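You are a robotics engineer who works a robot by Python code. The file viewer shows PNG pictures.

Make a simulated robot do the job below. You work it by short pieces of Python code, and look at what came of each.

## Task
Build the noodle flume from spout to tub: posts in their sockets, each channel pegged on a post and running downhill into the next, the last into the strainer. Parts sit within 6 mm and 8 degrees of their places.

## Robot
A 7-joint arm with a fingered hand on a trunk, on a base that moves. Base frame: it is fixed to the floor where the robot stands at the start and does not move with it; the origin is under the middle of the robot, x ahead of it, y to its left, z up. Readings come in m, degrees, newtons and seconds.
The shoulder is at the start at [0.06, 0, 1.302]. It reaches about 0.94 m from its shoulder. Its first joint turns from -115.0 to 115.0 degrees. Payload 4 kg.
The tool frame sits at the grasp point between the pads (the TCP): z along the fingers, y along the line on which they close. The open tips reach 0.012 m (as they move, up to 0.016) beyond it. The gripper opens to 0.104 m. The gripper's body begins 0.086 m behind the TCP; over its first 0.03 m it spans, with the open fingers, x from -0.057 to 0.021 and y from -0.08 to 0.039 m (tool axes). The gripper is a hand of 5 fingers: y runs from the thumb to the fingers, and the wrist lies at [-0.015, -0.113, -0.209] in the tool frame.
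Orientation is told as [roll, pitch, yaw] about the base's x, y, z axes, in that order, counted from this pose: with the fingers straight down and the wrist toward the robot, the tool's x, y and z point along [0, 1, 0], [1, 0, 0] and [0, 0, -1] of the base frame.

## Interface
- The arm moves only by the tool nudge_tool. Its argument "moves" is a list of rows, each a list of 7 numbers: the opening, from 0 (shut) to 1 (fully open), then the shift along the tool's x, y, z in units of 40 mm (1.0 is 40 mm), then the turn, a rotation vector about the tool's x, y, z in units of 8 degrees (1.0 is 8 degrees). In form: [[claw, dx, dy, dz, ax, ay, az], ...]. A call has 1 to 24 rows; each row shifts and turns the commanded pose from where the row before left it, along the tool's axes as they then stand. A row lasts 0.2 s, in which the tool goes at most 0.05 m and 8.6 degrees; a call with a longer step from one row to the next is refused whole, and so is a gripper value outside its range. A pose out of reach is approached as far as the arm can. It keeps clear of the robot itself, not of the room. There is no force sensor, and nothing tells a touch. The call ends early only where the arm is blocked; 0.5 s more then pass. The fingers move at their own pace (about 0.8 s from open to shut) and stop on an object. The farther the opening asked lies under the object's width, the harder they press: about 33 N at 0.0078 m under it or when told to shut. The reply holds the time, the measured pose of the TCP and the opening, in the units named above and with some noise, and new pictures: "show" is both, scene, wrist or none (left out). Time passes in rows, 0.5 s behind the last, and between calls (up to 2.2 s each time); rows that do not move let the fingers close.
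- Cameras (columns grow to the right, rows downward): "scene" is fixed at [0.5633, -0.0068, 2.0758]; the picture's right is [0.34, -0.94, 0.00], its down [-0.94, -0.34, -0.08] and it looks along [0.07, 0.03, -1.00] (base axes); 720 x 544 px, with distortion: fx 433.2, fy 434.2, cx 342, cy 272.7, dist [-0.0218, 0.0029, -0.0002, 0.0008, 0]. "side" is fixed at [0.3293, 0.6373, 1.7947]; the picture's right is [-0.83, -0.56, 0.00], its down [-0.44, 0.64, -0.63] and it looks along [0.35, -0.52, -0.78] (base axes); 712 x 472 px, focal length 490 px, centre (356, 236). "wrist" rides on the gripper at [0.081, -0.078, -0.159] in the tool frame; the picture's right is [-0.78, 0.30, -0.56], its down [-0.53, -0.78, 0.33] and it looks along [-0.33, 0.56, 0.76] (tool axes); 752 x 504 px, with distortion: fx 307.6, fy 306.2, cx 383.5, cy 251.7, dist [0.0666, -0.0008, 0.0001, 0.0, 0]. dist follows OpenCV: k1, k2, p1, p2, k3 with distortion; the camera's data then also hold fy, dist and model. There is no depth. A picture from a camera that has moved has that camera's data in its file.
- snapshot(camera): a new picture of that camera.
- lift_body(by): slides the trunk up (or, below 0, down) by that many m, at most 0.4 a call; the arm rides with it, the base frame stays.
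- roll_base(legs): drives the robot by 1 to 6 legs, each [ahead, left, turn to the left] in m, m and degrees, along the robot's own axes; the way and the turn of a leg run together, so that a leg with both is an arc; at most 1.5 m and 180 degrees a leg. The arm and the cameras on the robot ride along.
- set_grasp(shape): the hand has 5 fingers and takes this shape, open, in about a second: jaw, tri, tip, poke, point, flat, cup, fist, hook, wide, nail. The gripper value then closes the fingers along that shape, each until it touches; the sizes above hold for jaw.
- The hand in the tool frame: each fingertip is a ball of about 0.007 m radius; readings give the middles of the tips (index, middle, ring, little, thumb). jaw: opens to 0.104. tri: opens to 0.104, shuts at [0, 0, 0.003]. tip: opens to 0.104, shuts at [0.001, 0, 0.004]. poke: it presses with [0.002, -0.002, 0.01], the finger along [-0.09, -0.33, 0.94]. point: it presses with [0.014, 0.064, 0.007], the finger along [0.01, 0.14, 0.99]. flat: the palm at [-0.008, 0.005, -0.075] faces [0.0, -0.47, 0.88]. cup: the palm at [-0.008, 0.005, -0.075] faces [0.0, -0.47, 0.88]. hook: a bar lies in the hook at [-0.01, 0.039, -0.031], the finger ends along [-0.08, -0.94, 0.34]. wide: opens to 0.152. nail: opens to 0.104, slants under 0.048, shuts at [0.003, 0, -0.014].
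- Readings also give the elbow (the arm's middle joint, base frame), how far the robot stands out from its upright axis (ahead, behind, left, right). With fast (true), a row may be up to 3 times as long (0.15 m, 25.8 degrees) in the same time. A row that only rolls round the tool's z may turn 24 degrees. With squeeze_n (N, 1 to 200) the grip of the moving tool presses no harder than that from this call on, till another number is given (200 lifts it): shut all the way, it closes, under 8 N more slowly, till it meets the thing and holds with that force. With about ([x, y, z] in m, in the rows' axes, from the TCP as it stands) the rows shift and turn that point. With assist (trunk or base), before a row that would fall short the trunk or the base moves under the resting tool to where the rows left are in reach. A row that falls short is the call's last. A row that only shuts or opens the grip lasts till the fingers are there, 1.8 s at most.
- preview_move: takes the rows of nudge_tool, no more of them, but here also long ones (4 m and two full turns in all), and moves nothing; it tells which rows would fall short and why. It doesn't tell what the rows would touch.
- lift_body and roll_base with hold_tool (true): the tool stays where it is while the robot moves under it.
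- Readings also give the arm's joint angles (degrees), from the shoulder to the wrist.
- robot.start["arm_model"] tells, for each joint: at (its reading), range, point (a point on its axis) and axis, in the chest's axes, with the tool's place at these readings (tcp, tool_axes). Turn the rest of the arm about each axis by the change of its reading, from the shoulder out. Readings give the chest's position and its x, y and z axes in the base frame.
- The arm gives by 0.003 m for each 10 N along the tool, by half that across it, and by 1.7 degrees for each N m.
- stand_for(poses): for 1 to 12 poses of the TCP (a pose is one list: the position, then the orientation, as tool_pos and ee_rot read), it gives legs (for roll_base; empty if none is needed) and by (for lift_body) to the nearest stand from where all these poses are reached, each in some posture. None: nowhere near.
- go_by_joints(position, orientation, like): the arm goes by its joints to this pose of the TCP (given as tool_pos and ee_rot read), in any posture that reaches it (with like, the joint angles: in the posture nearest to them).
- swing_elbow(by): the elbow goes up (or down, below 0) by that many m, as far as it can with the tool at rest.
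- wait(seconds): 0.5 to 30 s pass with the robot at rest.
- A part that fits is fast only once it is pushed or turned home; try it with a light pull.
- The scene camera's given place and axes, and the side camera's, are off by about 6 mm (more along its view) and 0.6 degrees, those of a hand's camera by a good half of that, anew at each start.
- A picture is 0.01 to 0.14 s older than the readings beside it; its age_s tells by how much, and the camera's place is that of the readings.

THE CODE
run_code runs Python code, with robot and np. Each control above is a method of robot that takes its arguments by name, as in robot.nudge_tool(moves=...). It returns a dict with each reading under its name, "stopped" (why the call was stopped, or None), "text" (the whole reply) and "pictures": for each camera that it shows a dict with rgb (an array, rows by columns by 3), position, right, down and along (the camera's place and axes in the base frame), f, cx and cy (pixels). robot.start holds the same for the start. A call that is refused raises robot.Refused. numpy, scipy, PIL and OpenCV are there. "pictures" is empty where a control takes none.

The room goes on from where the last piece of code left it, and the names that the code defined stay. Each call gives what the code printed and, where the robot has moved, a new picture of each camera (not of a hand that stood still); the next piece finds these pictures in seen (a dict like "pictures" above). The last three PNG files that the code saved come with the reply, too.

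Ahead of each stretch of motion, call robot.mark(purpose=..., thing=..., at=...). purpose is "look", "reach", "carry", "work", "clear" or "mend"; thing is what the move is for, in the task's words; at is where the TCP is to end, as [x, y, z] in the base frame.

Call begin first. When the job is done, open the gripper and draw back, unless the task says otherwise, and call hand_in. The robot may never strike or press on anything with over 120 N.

Request:
begin()

```text
The code runs in /workdir/runs/start0.
time: 0.0
tool_pos: [0.3321, -0.313, 1.2483]
ee_rot: [-0.1, -0.1, 0.0]
gripper_width: 0.1036
shape: jaw
fingertips: [[0.0061, 0.058, 0.0028], [-0.0115, 0.0593, 0.0041], [-0.0279, 0.0595, 0.0002], [-0.0433, 0.0576, -0.0189], [0.0001, -0.0594, 0.0019]]
joint angles: [75.3, 11.7, 12.3, 111.1, 42.6, 47.9, -90.3]
elbow: [0.077, -0.0703, 1.642]
trunk travel left (down, up): [-0.882, 0.108]
robot x, y, heading: [-0.0005, -0.0025, -0.1]
stands out: [0.408, 0.276, 0.276, 0.376]
chest position: [0.0009, 0.0002, 1.3014]
chest axes: [[1.0, 0.0, -0.0005], [0.0, 1.0, 0.0003], [0.0005, -0.0003, 1.0]]
at 0 s; pictures: scene, wrist, side
```

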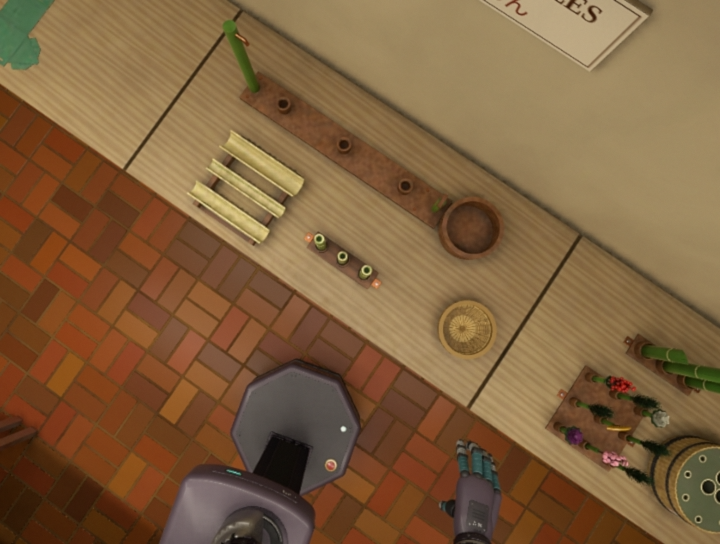

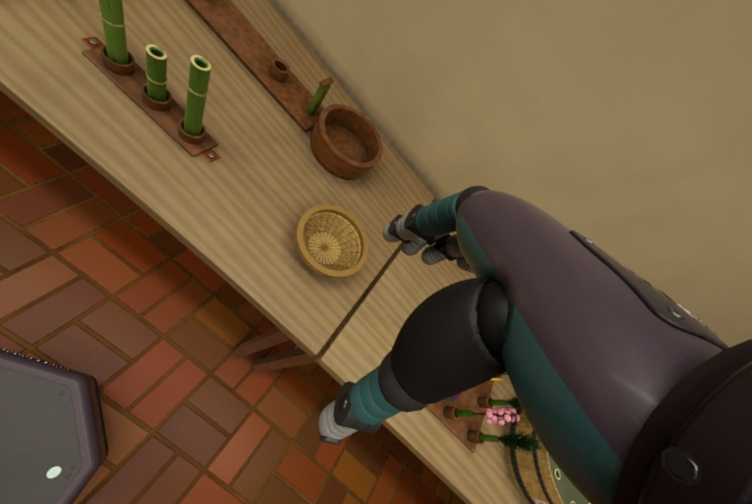

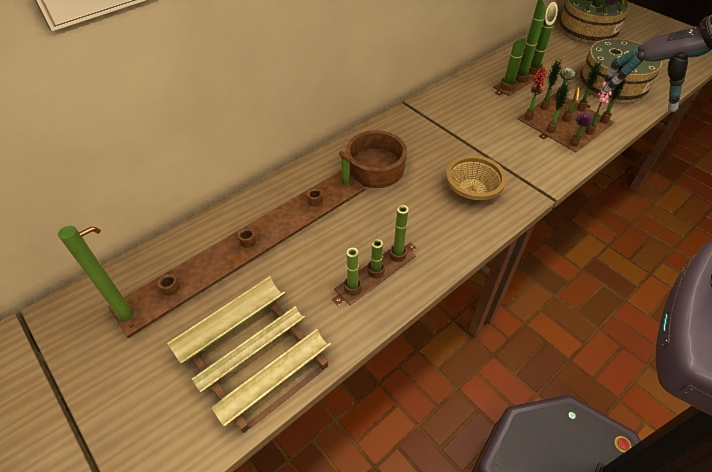

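```python
import numpy as np, cv2
from PIL import Image
print(robot.start.keys())
for k,v in robot.start.items():
    if k!='pictures': print(k, v)
P=robot.start['pictures']
for k,v in P.items():
    print(k,{a:b for a,b in v.items() if a!='rgb'})
def crop(img,box,s,name):
    im=Image.fromarray(img).crop(box)
    im=im.resize((im.width*s,im.height*s),Image.BICUBIC); im.save(name)
crop(P['scene']['rgb'],(170,0,520,370),3,'a.png')
crop(P['side']['rgb'],(40,190,360,450),4,'b.png')
crop(P['side']['rgb'],(290,110,530,320),5,'c.png')
```

```text
dict_keys(['stopped', 'text', 'time', 'tool_pos', 'ee_rot', 'gripper_width', 'shape', 'fingertips', 'joint angles', 'elbow', 'trunk travel left (down, up)', 'robot x, y, heading', 'stands out', 'chest position', 'chest axes', 'pictures', 'arm_model'])
stopped None
text time: 0.0
tool_pos: [0.3321, -0.313, 1.2483]
ee_rot: [-0.1, -0.1, 0.0]
gripper_width: 0.1036
shape: jaw
fingertips: [[0.0061, 0.058, 0.0028], [-0.0115, 0.0593, 0.0041], [-0.0279, 0.0595, 0.0002], [-0.0433, 0.0576, -0.0189], [0.0001, -0.0594, 0.0019]]
joint angles: [75.3, 11.7, 12.3, 111.1, 42.6, 47.9, -90.3]
elbow: [0.077, -0.0703, 1.642]
trunk travel left (down, up): [-0.882, 0.108]
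robot x, y, heading: [-0.0005, -0.0025, -0.1]
stands out: [0.408, 0.276, 0.276, 0.376]
chest position: [0.0009, 0.0002, 1.3014]
chest axes: [[1.0, 0.0, -0.0005], [0.0, 1.0, 0.0003], [0.0005, -0.0003, 1.0]]
time 0.0
tool_pos [0.3321, -0.313, 1.2483]
ee_rot [-0.1, -0.1, 0.0]
gripper_width 0.1036
shape jaw
fingertips [[0.0061, 0.058, 0.0028], [-0.0115, 0.0593, 0.0041], [-0.0279, 0.0595, 0.0002], [-0.0433, 0.0576, -0.0189], [0.0001, -0.0594, 0.0019]]
joint angles [75.3, 11.7, 12.3, 111.1, 42.6, 47.9, -90.3]
elbow [0.077, -0.0703, 1.642]
trunk travel left (down, up) [-0.882, 0.108]
robot x, y, heading [-0.0005, -0.0025, -0.1]
stands out [0.408, 0.276, 0.276, 0.376]
chest position [0.0009, 0.0002, 1.3014]
chest axes [[1.0, 0.0, -0.0005], [0.0, 1.0, 0.0003], [0.0005, -0.0003, 1.0]]
arm_model {'at': [75.32, 11.72, 12.33, 111.07, 42.57, 47.93, -90.27], 'range': [[-112.0, 112.0], [-18.0, 155.0], [-147.0, 147.0], [2.0, 152.0], [-164.0, 164.0], [-115.0, 115.0], [-172.0, 172.0]], 'point': [[0.0594, 0.0003, -0.0999], [0.0594, 0.0004, 0.0001], [0.0647, -0.0202, 0.103], [0.0772, -0.0683, 0.3429], [0.1221, -0.1515, 0.2827], [0.2175, -0.3282, 0.155], [0.2596, -0.3282, 0.0991]], 'axis': [[0.0005, -0.0003, -1.0], [0.9673, 0.2535, 0.0004], [0.051, -0.1963, 0.9792], [0.892, 0.4499, 0.0437], [0.4007, -0.7424, -0.5368], [0.7983, -0.0045, 0.6022], [0.6022, -0.0002, -0.7984]], 'slides': [False, False, False, False, False, False, False], 'tcp': [0.3311, -0.3132, -0.0542], 'tool_axes': [[0.0, 1.0, -0.0003], [1.0, 0.0, 0.0005], [0.0005, -0.0003, -1.0]]}
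scene {'position': array([ 0.5633, -0.0068,  2.0758]), 'right': array([ 0.3387, -0.9409,  0.    ]), 'down': array([-0.938 , -0.3376, -0.0783]), 'along': array([ 0.0737,  0.0265, -0.9969]), 'f': 433.2, 'cx': 342.0, 'cy': 272.7, 'fy': 434.2, 'dist': array([-0.0218,  0.0029, -0.0002,  0.0008,  0.    ]), 'model': 'radial', 'age_s': 0.024}
wrist {'position': array([ 0.2538, -0.2324,  1.4065]), 'right': array([ 0.2971, -0.7767,  0.5555]), 'down': array([-0.7773, -0.5345, -0.3317]), 'along': array([ 0.5546, -0.3333, -0.7625]), 'f': 307.6, 'cx': 383.5, 'cy': 251.7, 'fy': 306.2, 'dist': array([ 0.0666, -0.0008,  0.0001,  0.    ,  0.    ]), 'model': 'radial', 'age_s': 0.027}
side {'position': array([0.3293, 0.6373, 1.7947]), 'right': array([-0.8276, -0.5613,  0.    ]), 'down': array([-0.4353,  0.6418, -0.6313]), 'along': array([ 0.3544, -0.5225, -0.7755]), 'f': 489.6, 'cx': 356.0, 'cy': 236.0, 'age_s': 0.042}
at 0 s; pictures: a.png, b.png, c.png
```

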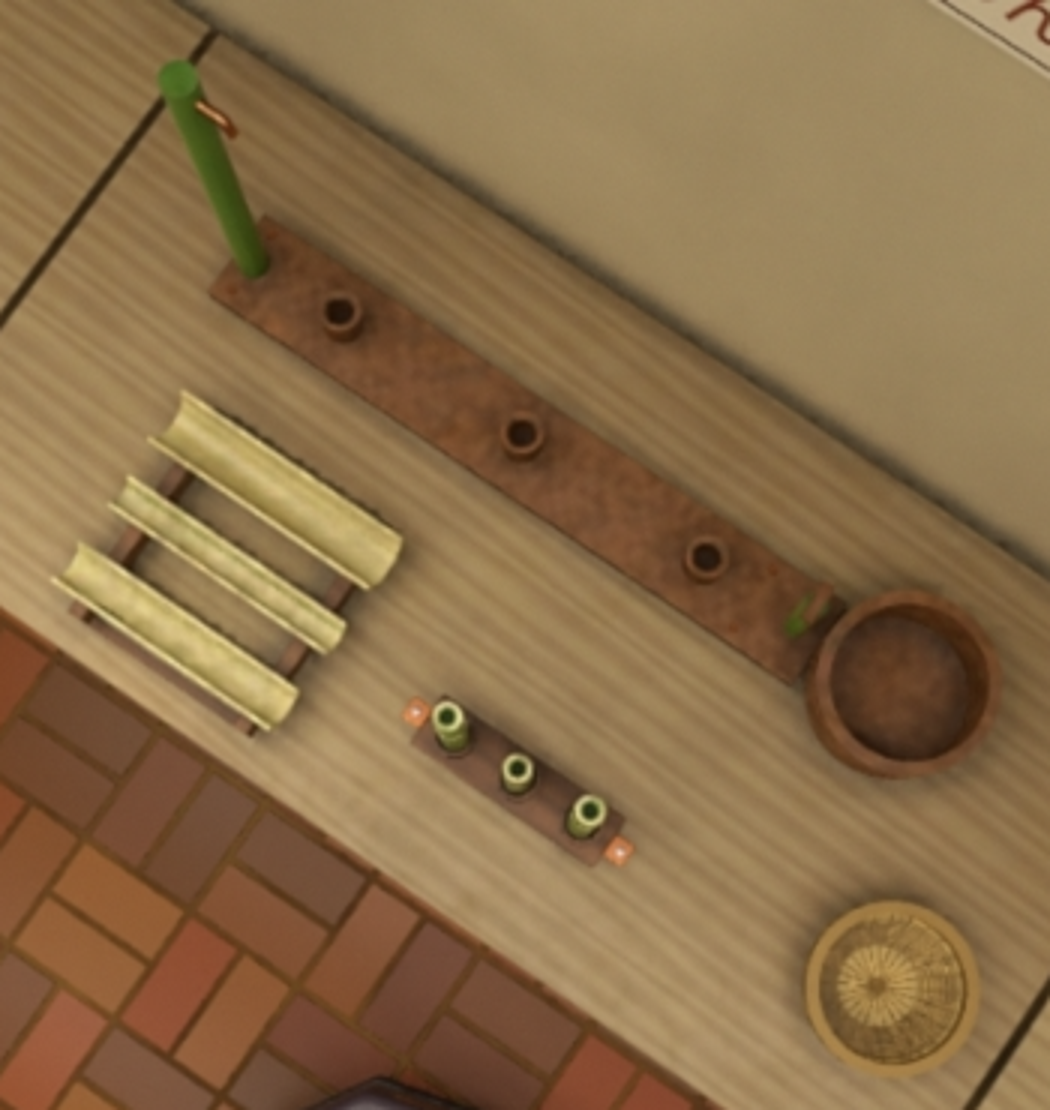

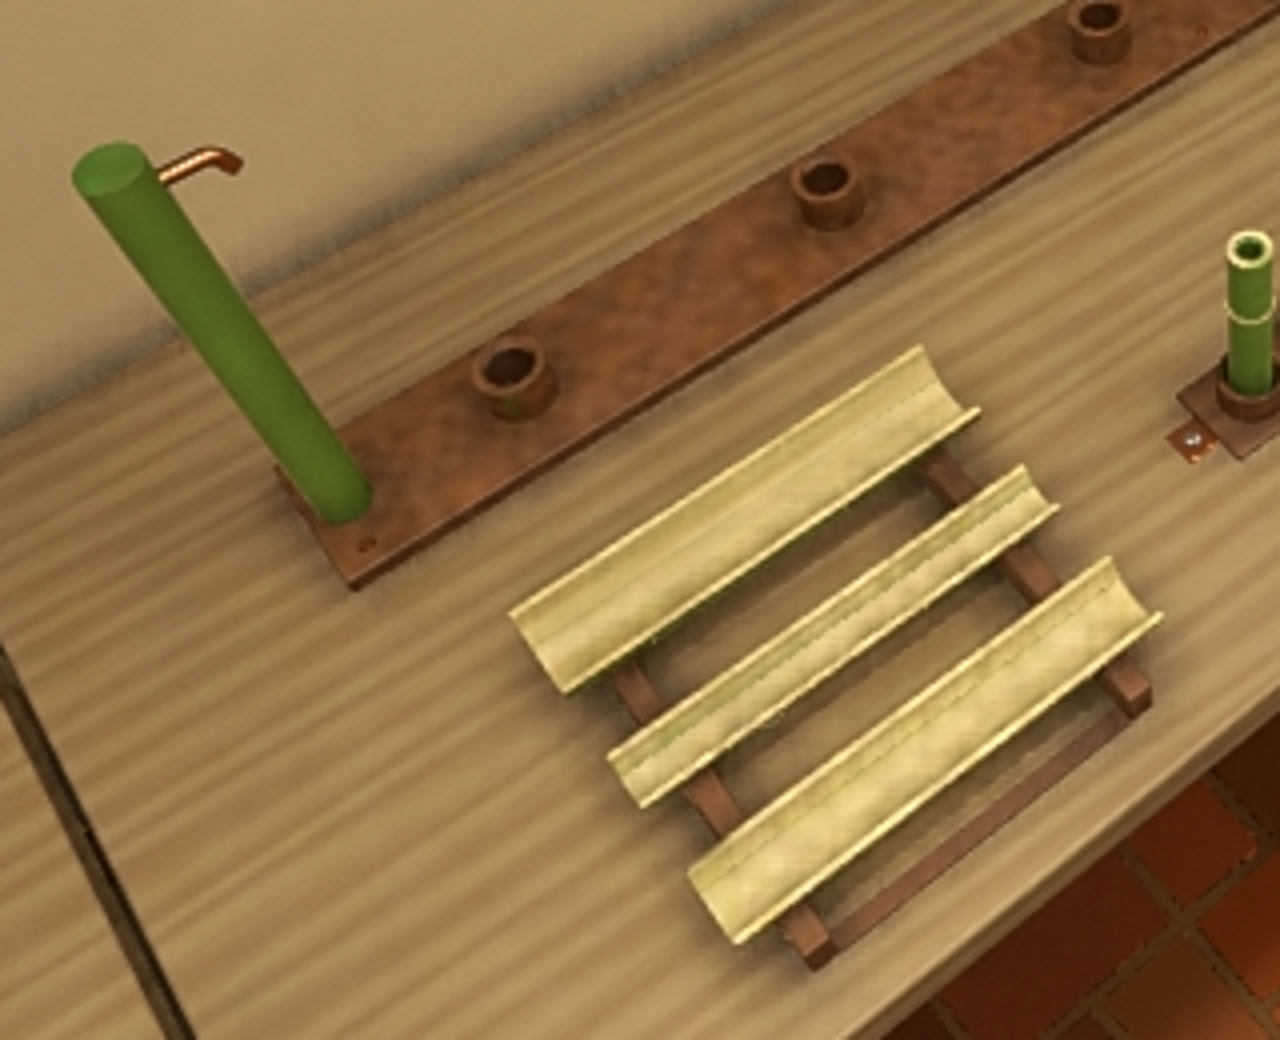

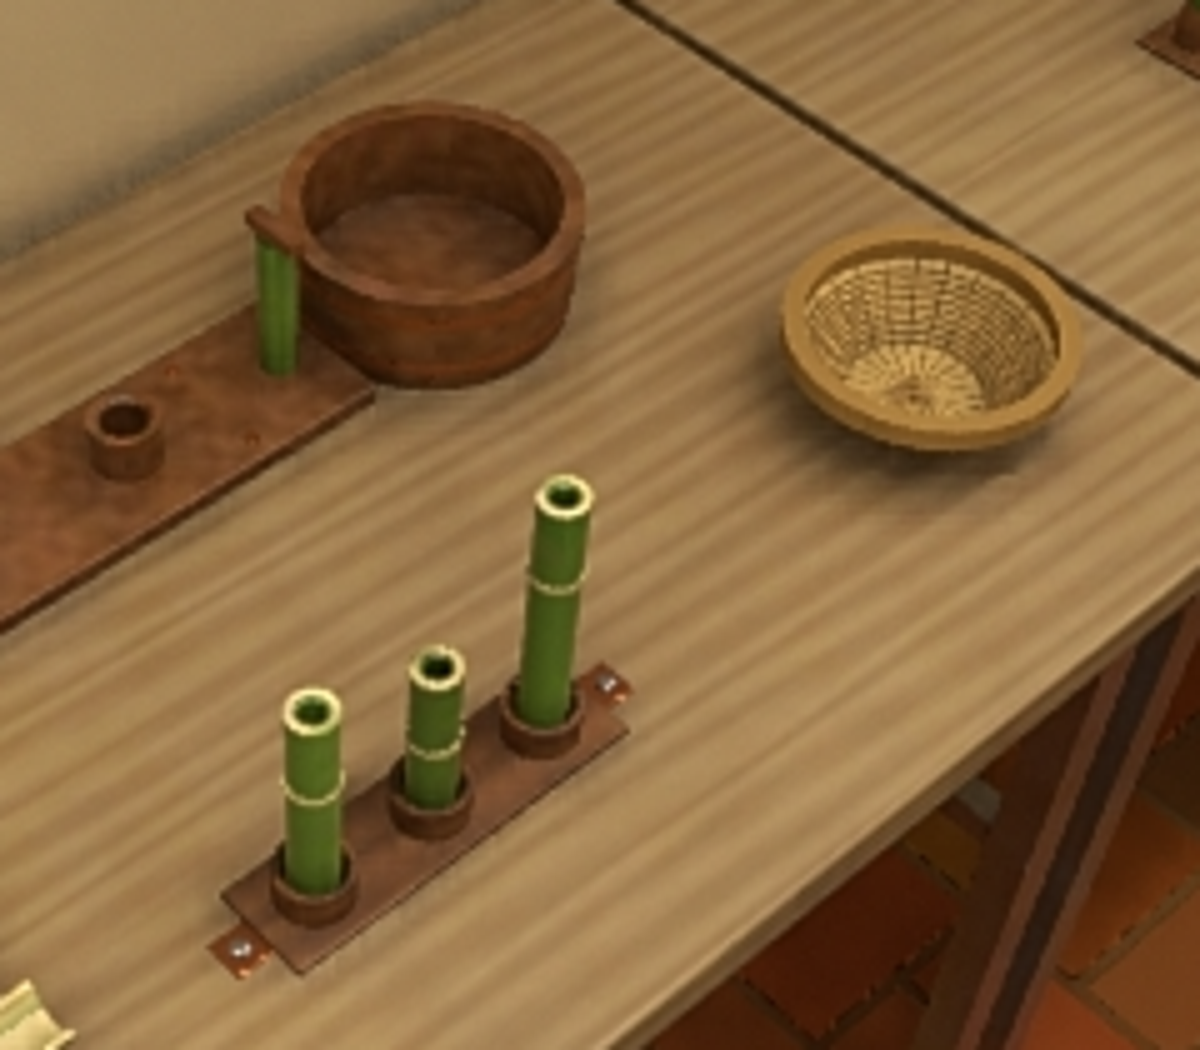

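```python
def snap(cam,n=1):
    acc=None
    for i in range(n):
        r=robot.snapshot(camera=cam)
        p=r['pictures'][cam]
        acc=p['rgb'].astype(float) if acc is None else acc+p['rgb']
    p=dict(p); p['rgb']=np.clip(acc/n+0.5,0,255).astype(np.uint8); p['t']=r.get('time')
    return p
S0={c:snap(c,8) for c in ['scene','side','wrist']}
print({c:S0[c]['t'] for c in S0})
def crop(img,box,s,name,grid=None):
    im=Image.fromarray(img).crop(box)
    im=im.resize((im.width*s,im.height*s),Image.LANCZOS)
    if grid:
        from PIL import ImageDraw
        d=ImageDraw.Draw(im)
        for x in range((box[0]//grid+1)*grid,box[2],grid):
            X=(x-box[0]+0.5)*s; d.line([(X,0),(X,8)],fill=(0,255,255)); d.text((X+2,8),str(x),fill=(0,255,255))
        for y in range((box[1]//grid+1)*grid,box[3],grid):
            Y=(y-box[1]+0.5)*s; d.line([(0,Y),(8,Y)],fill=(0,255,255)); d.text((10,Y-4),str(y),fill=(0,255,255))
    im.save(name); return im
crop(S0['wrist']['rgb'],(60,0,400,290),4,'a.png',20)
crop(S0['scene']['rgb'],(180,120,320,255),8,'b.png',10)
crop(S0['side']['rgb'],(160,265,340,440),7,'c.png',10)
```

```text
{'scene': None, 'side': None, 'wrist': None}
at 0 s; pictures: a.png, b.png, c.png
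```

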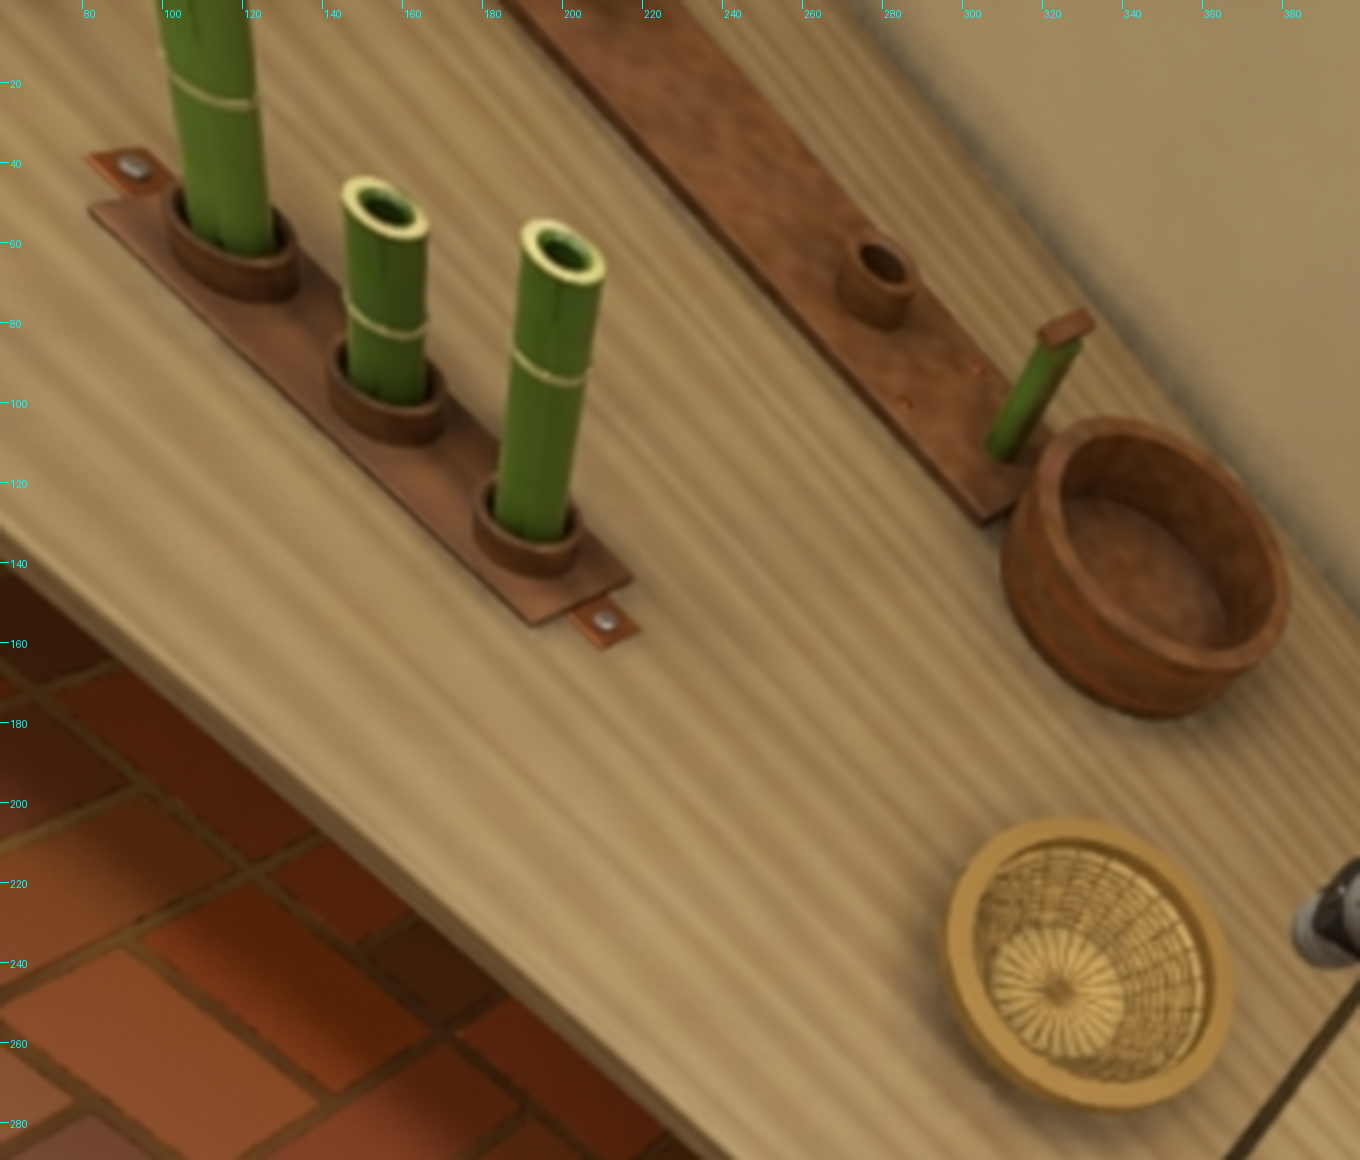

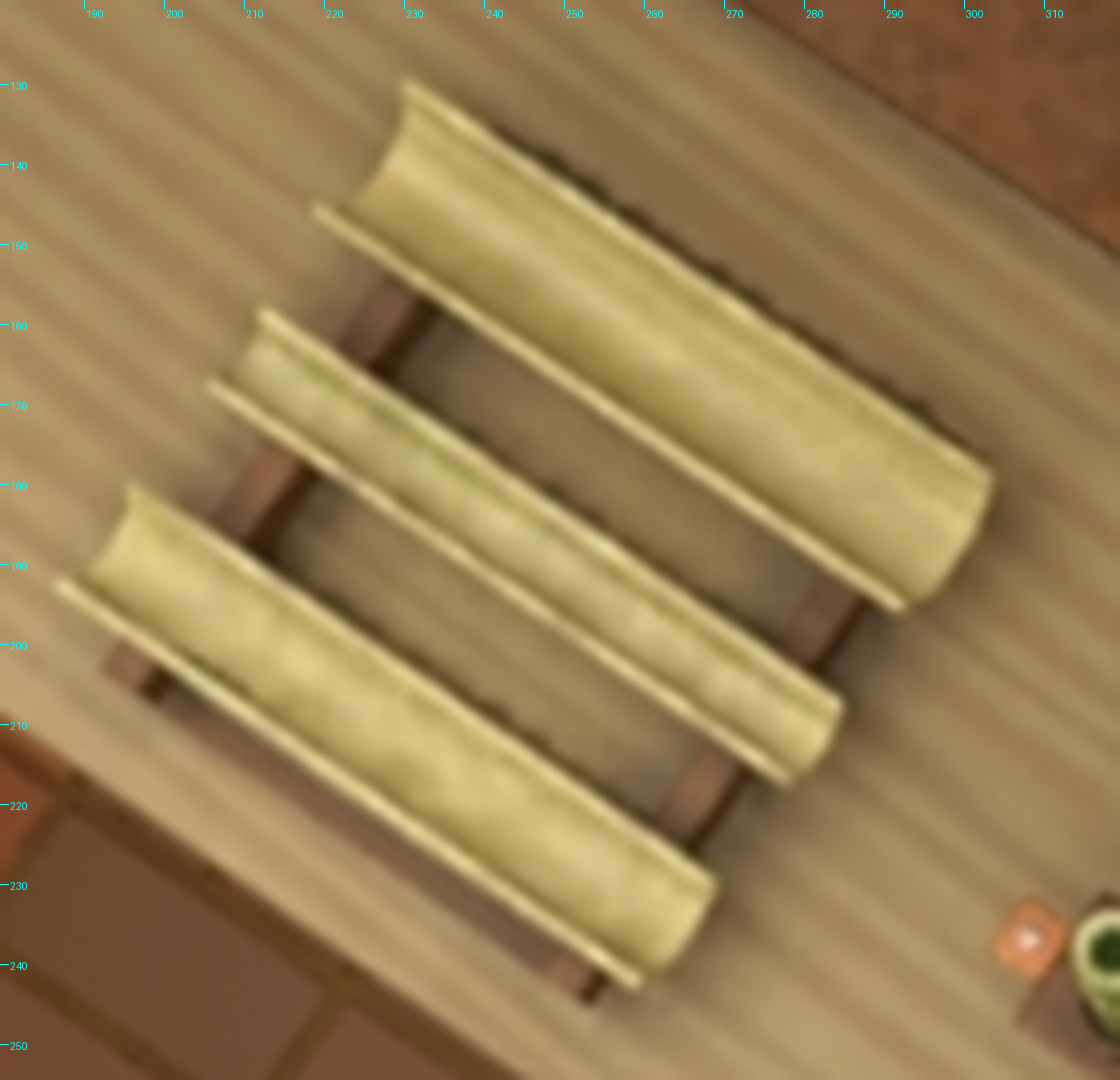

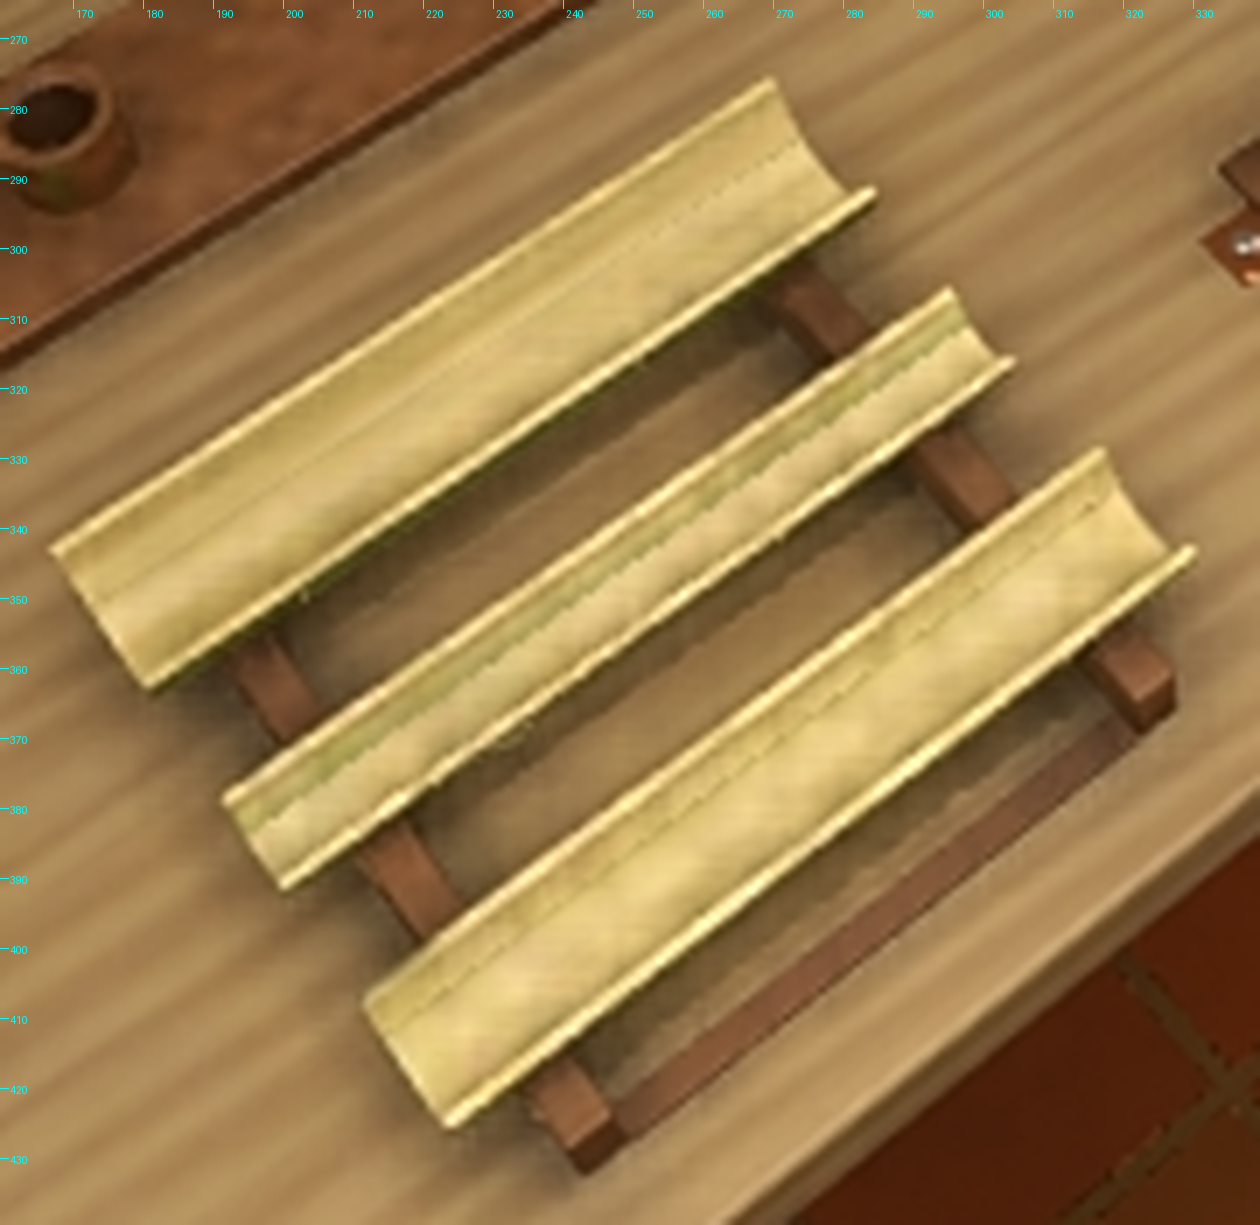

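```python
crop(S0['scene']['rgb'],(295,220,395,300),12,'a.png',10)
crop(S0['side']['rgb'],(325,195,425,315),10,'b.png',10)
crop(S0['scene']['rgb'],(385,165,515,275),10,'c.png',10)
```

```text
at 0 s; pictures: a.png, b.png, c.png
```

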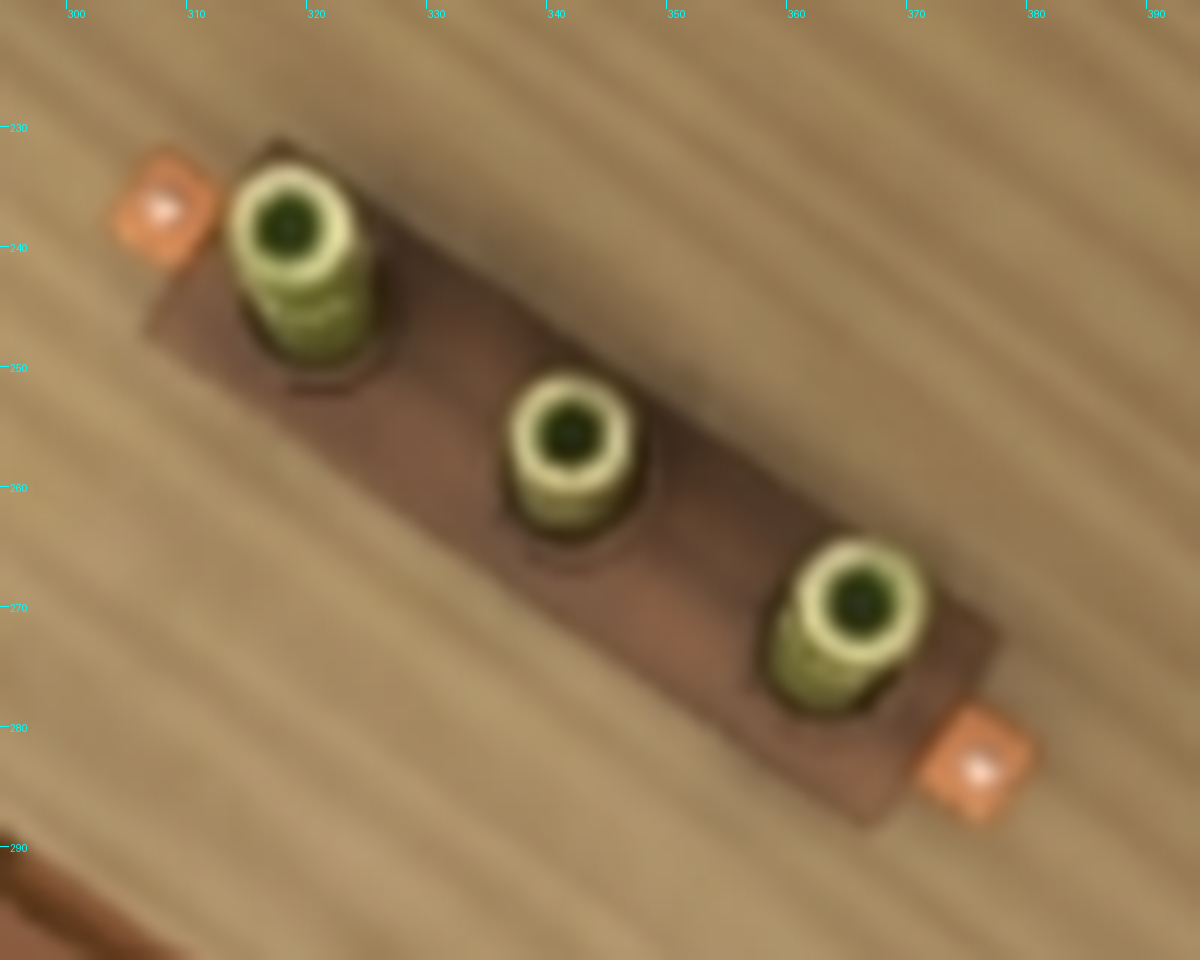

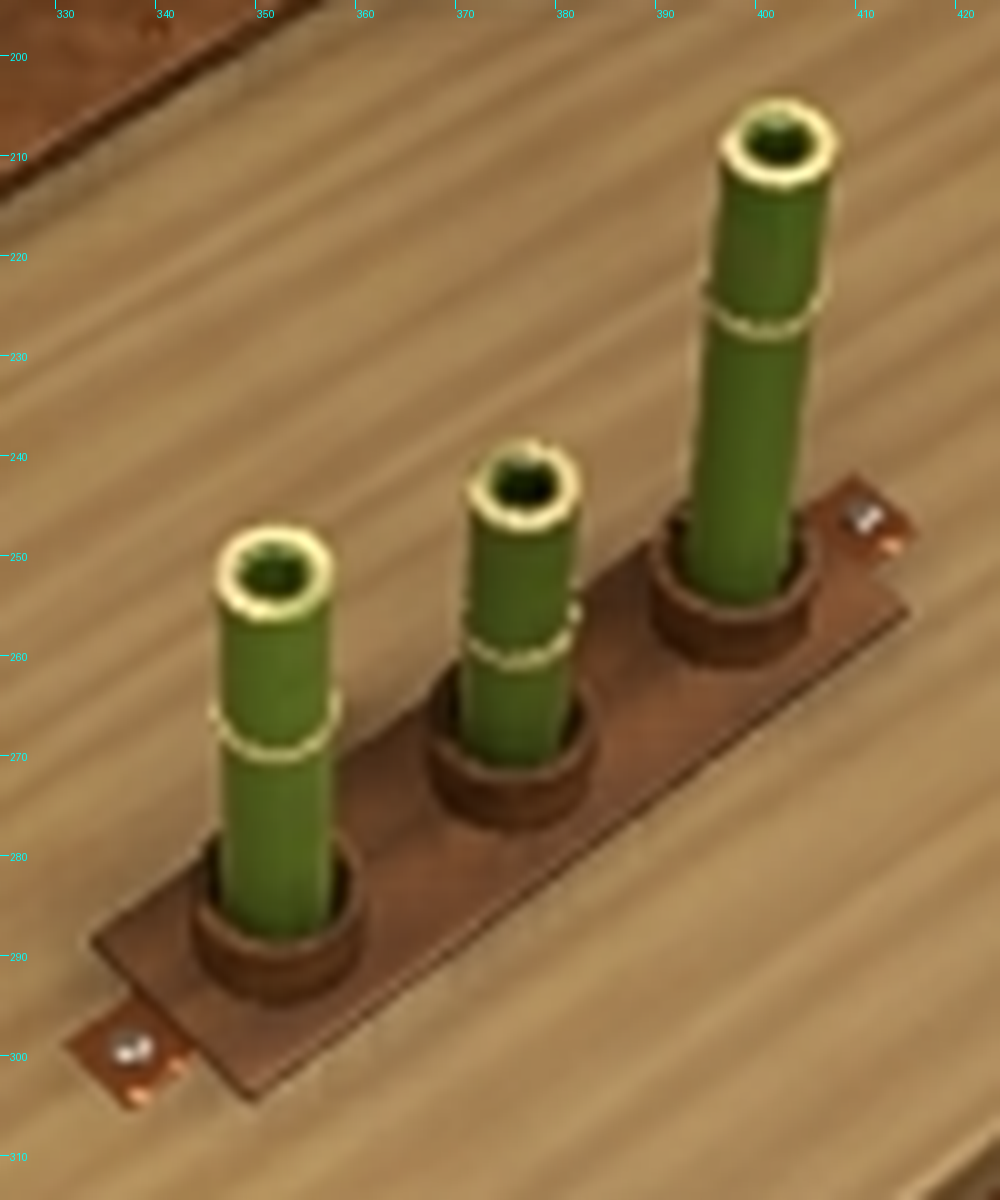

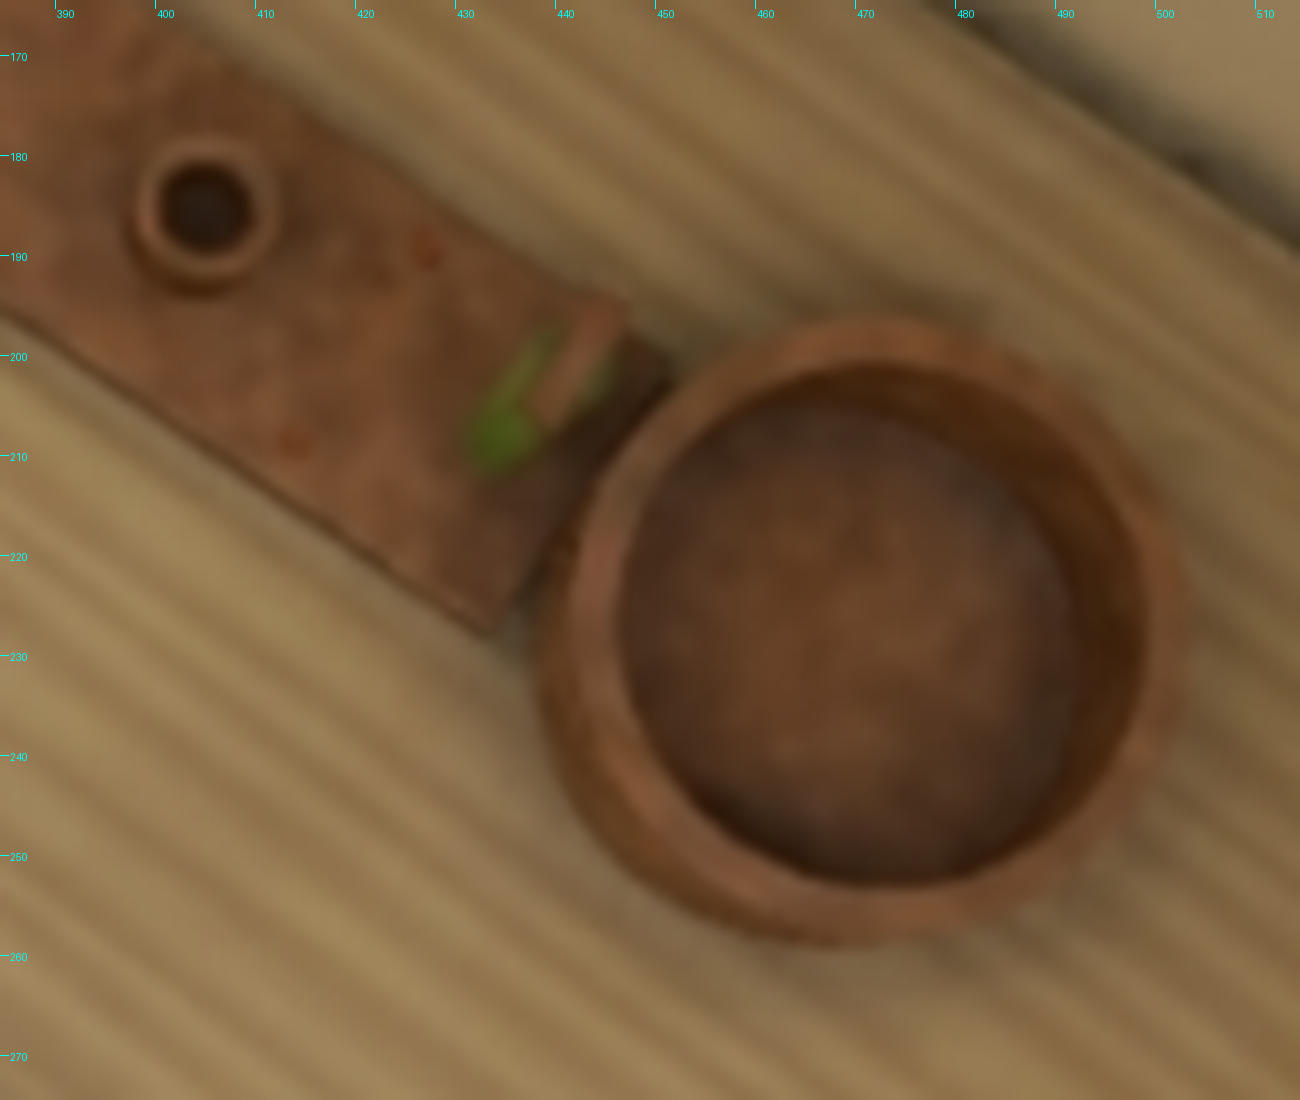

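```python
crop(S0['scene']['rgb'],(210,10,370,165),8,'a.png',10)
crop(S0['side']['rgb'],(50,210,270,345),6,'b.png',10)
crop(S0['side']['rgb'],(295,120,425,215),10,'c.png',10)
```

```text
at 0 s; pictures: a.png, b.png, c.png
```

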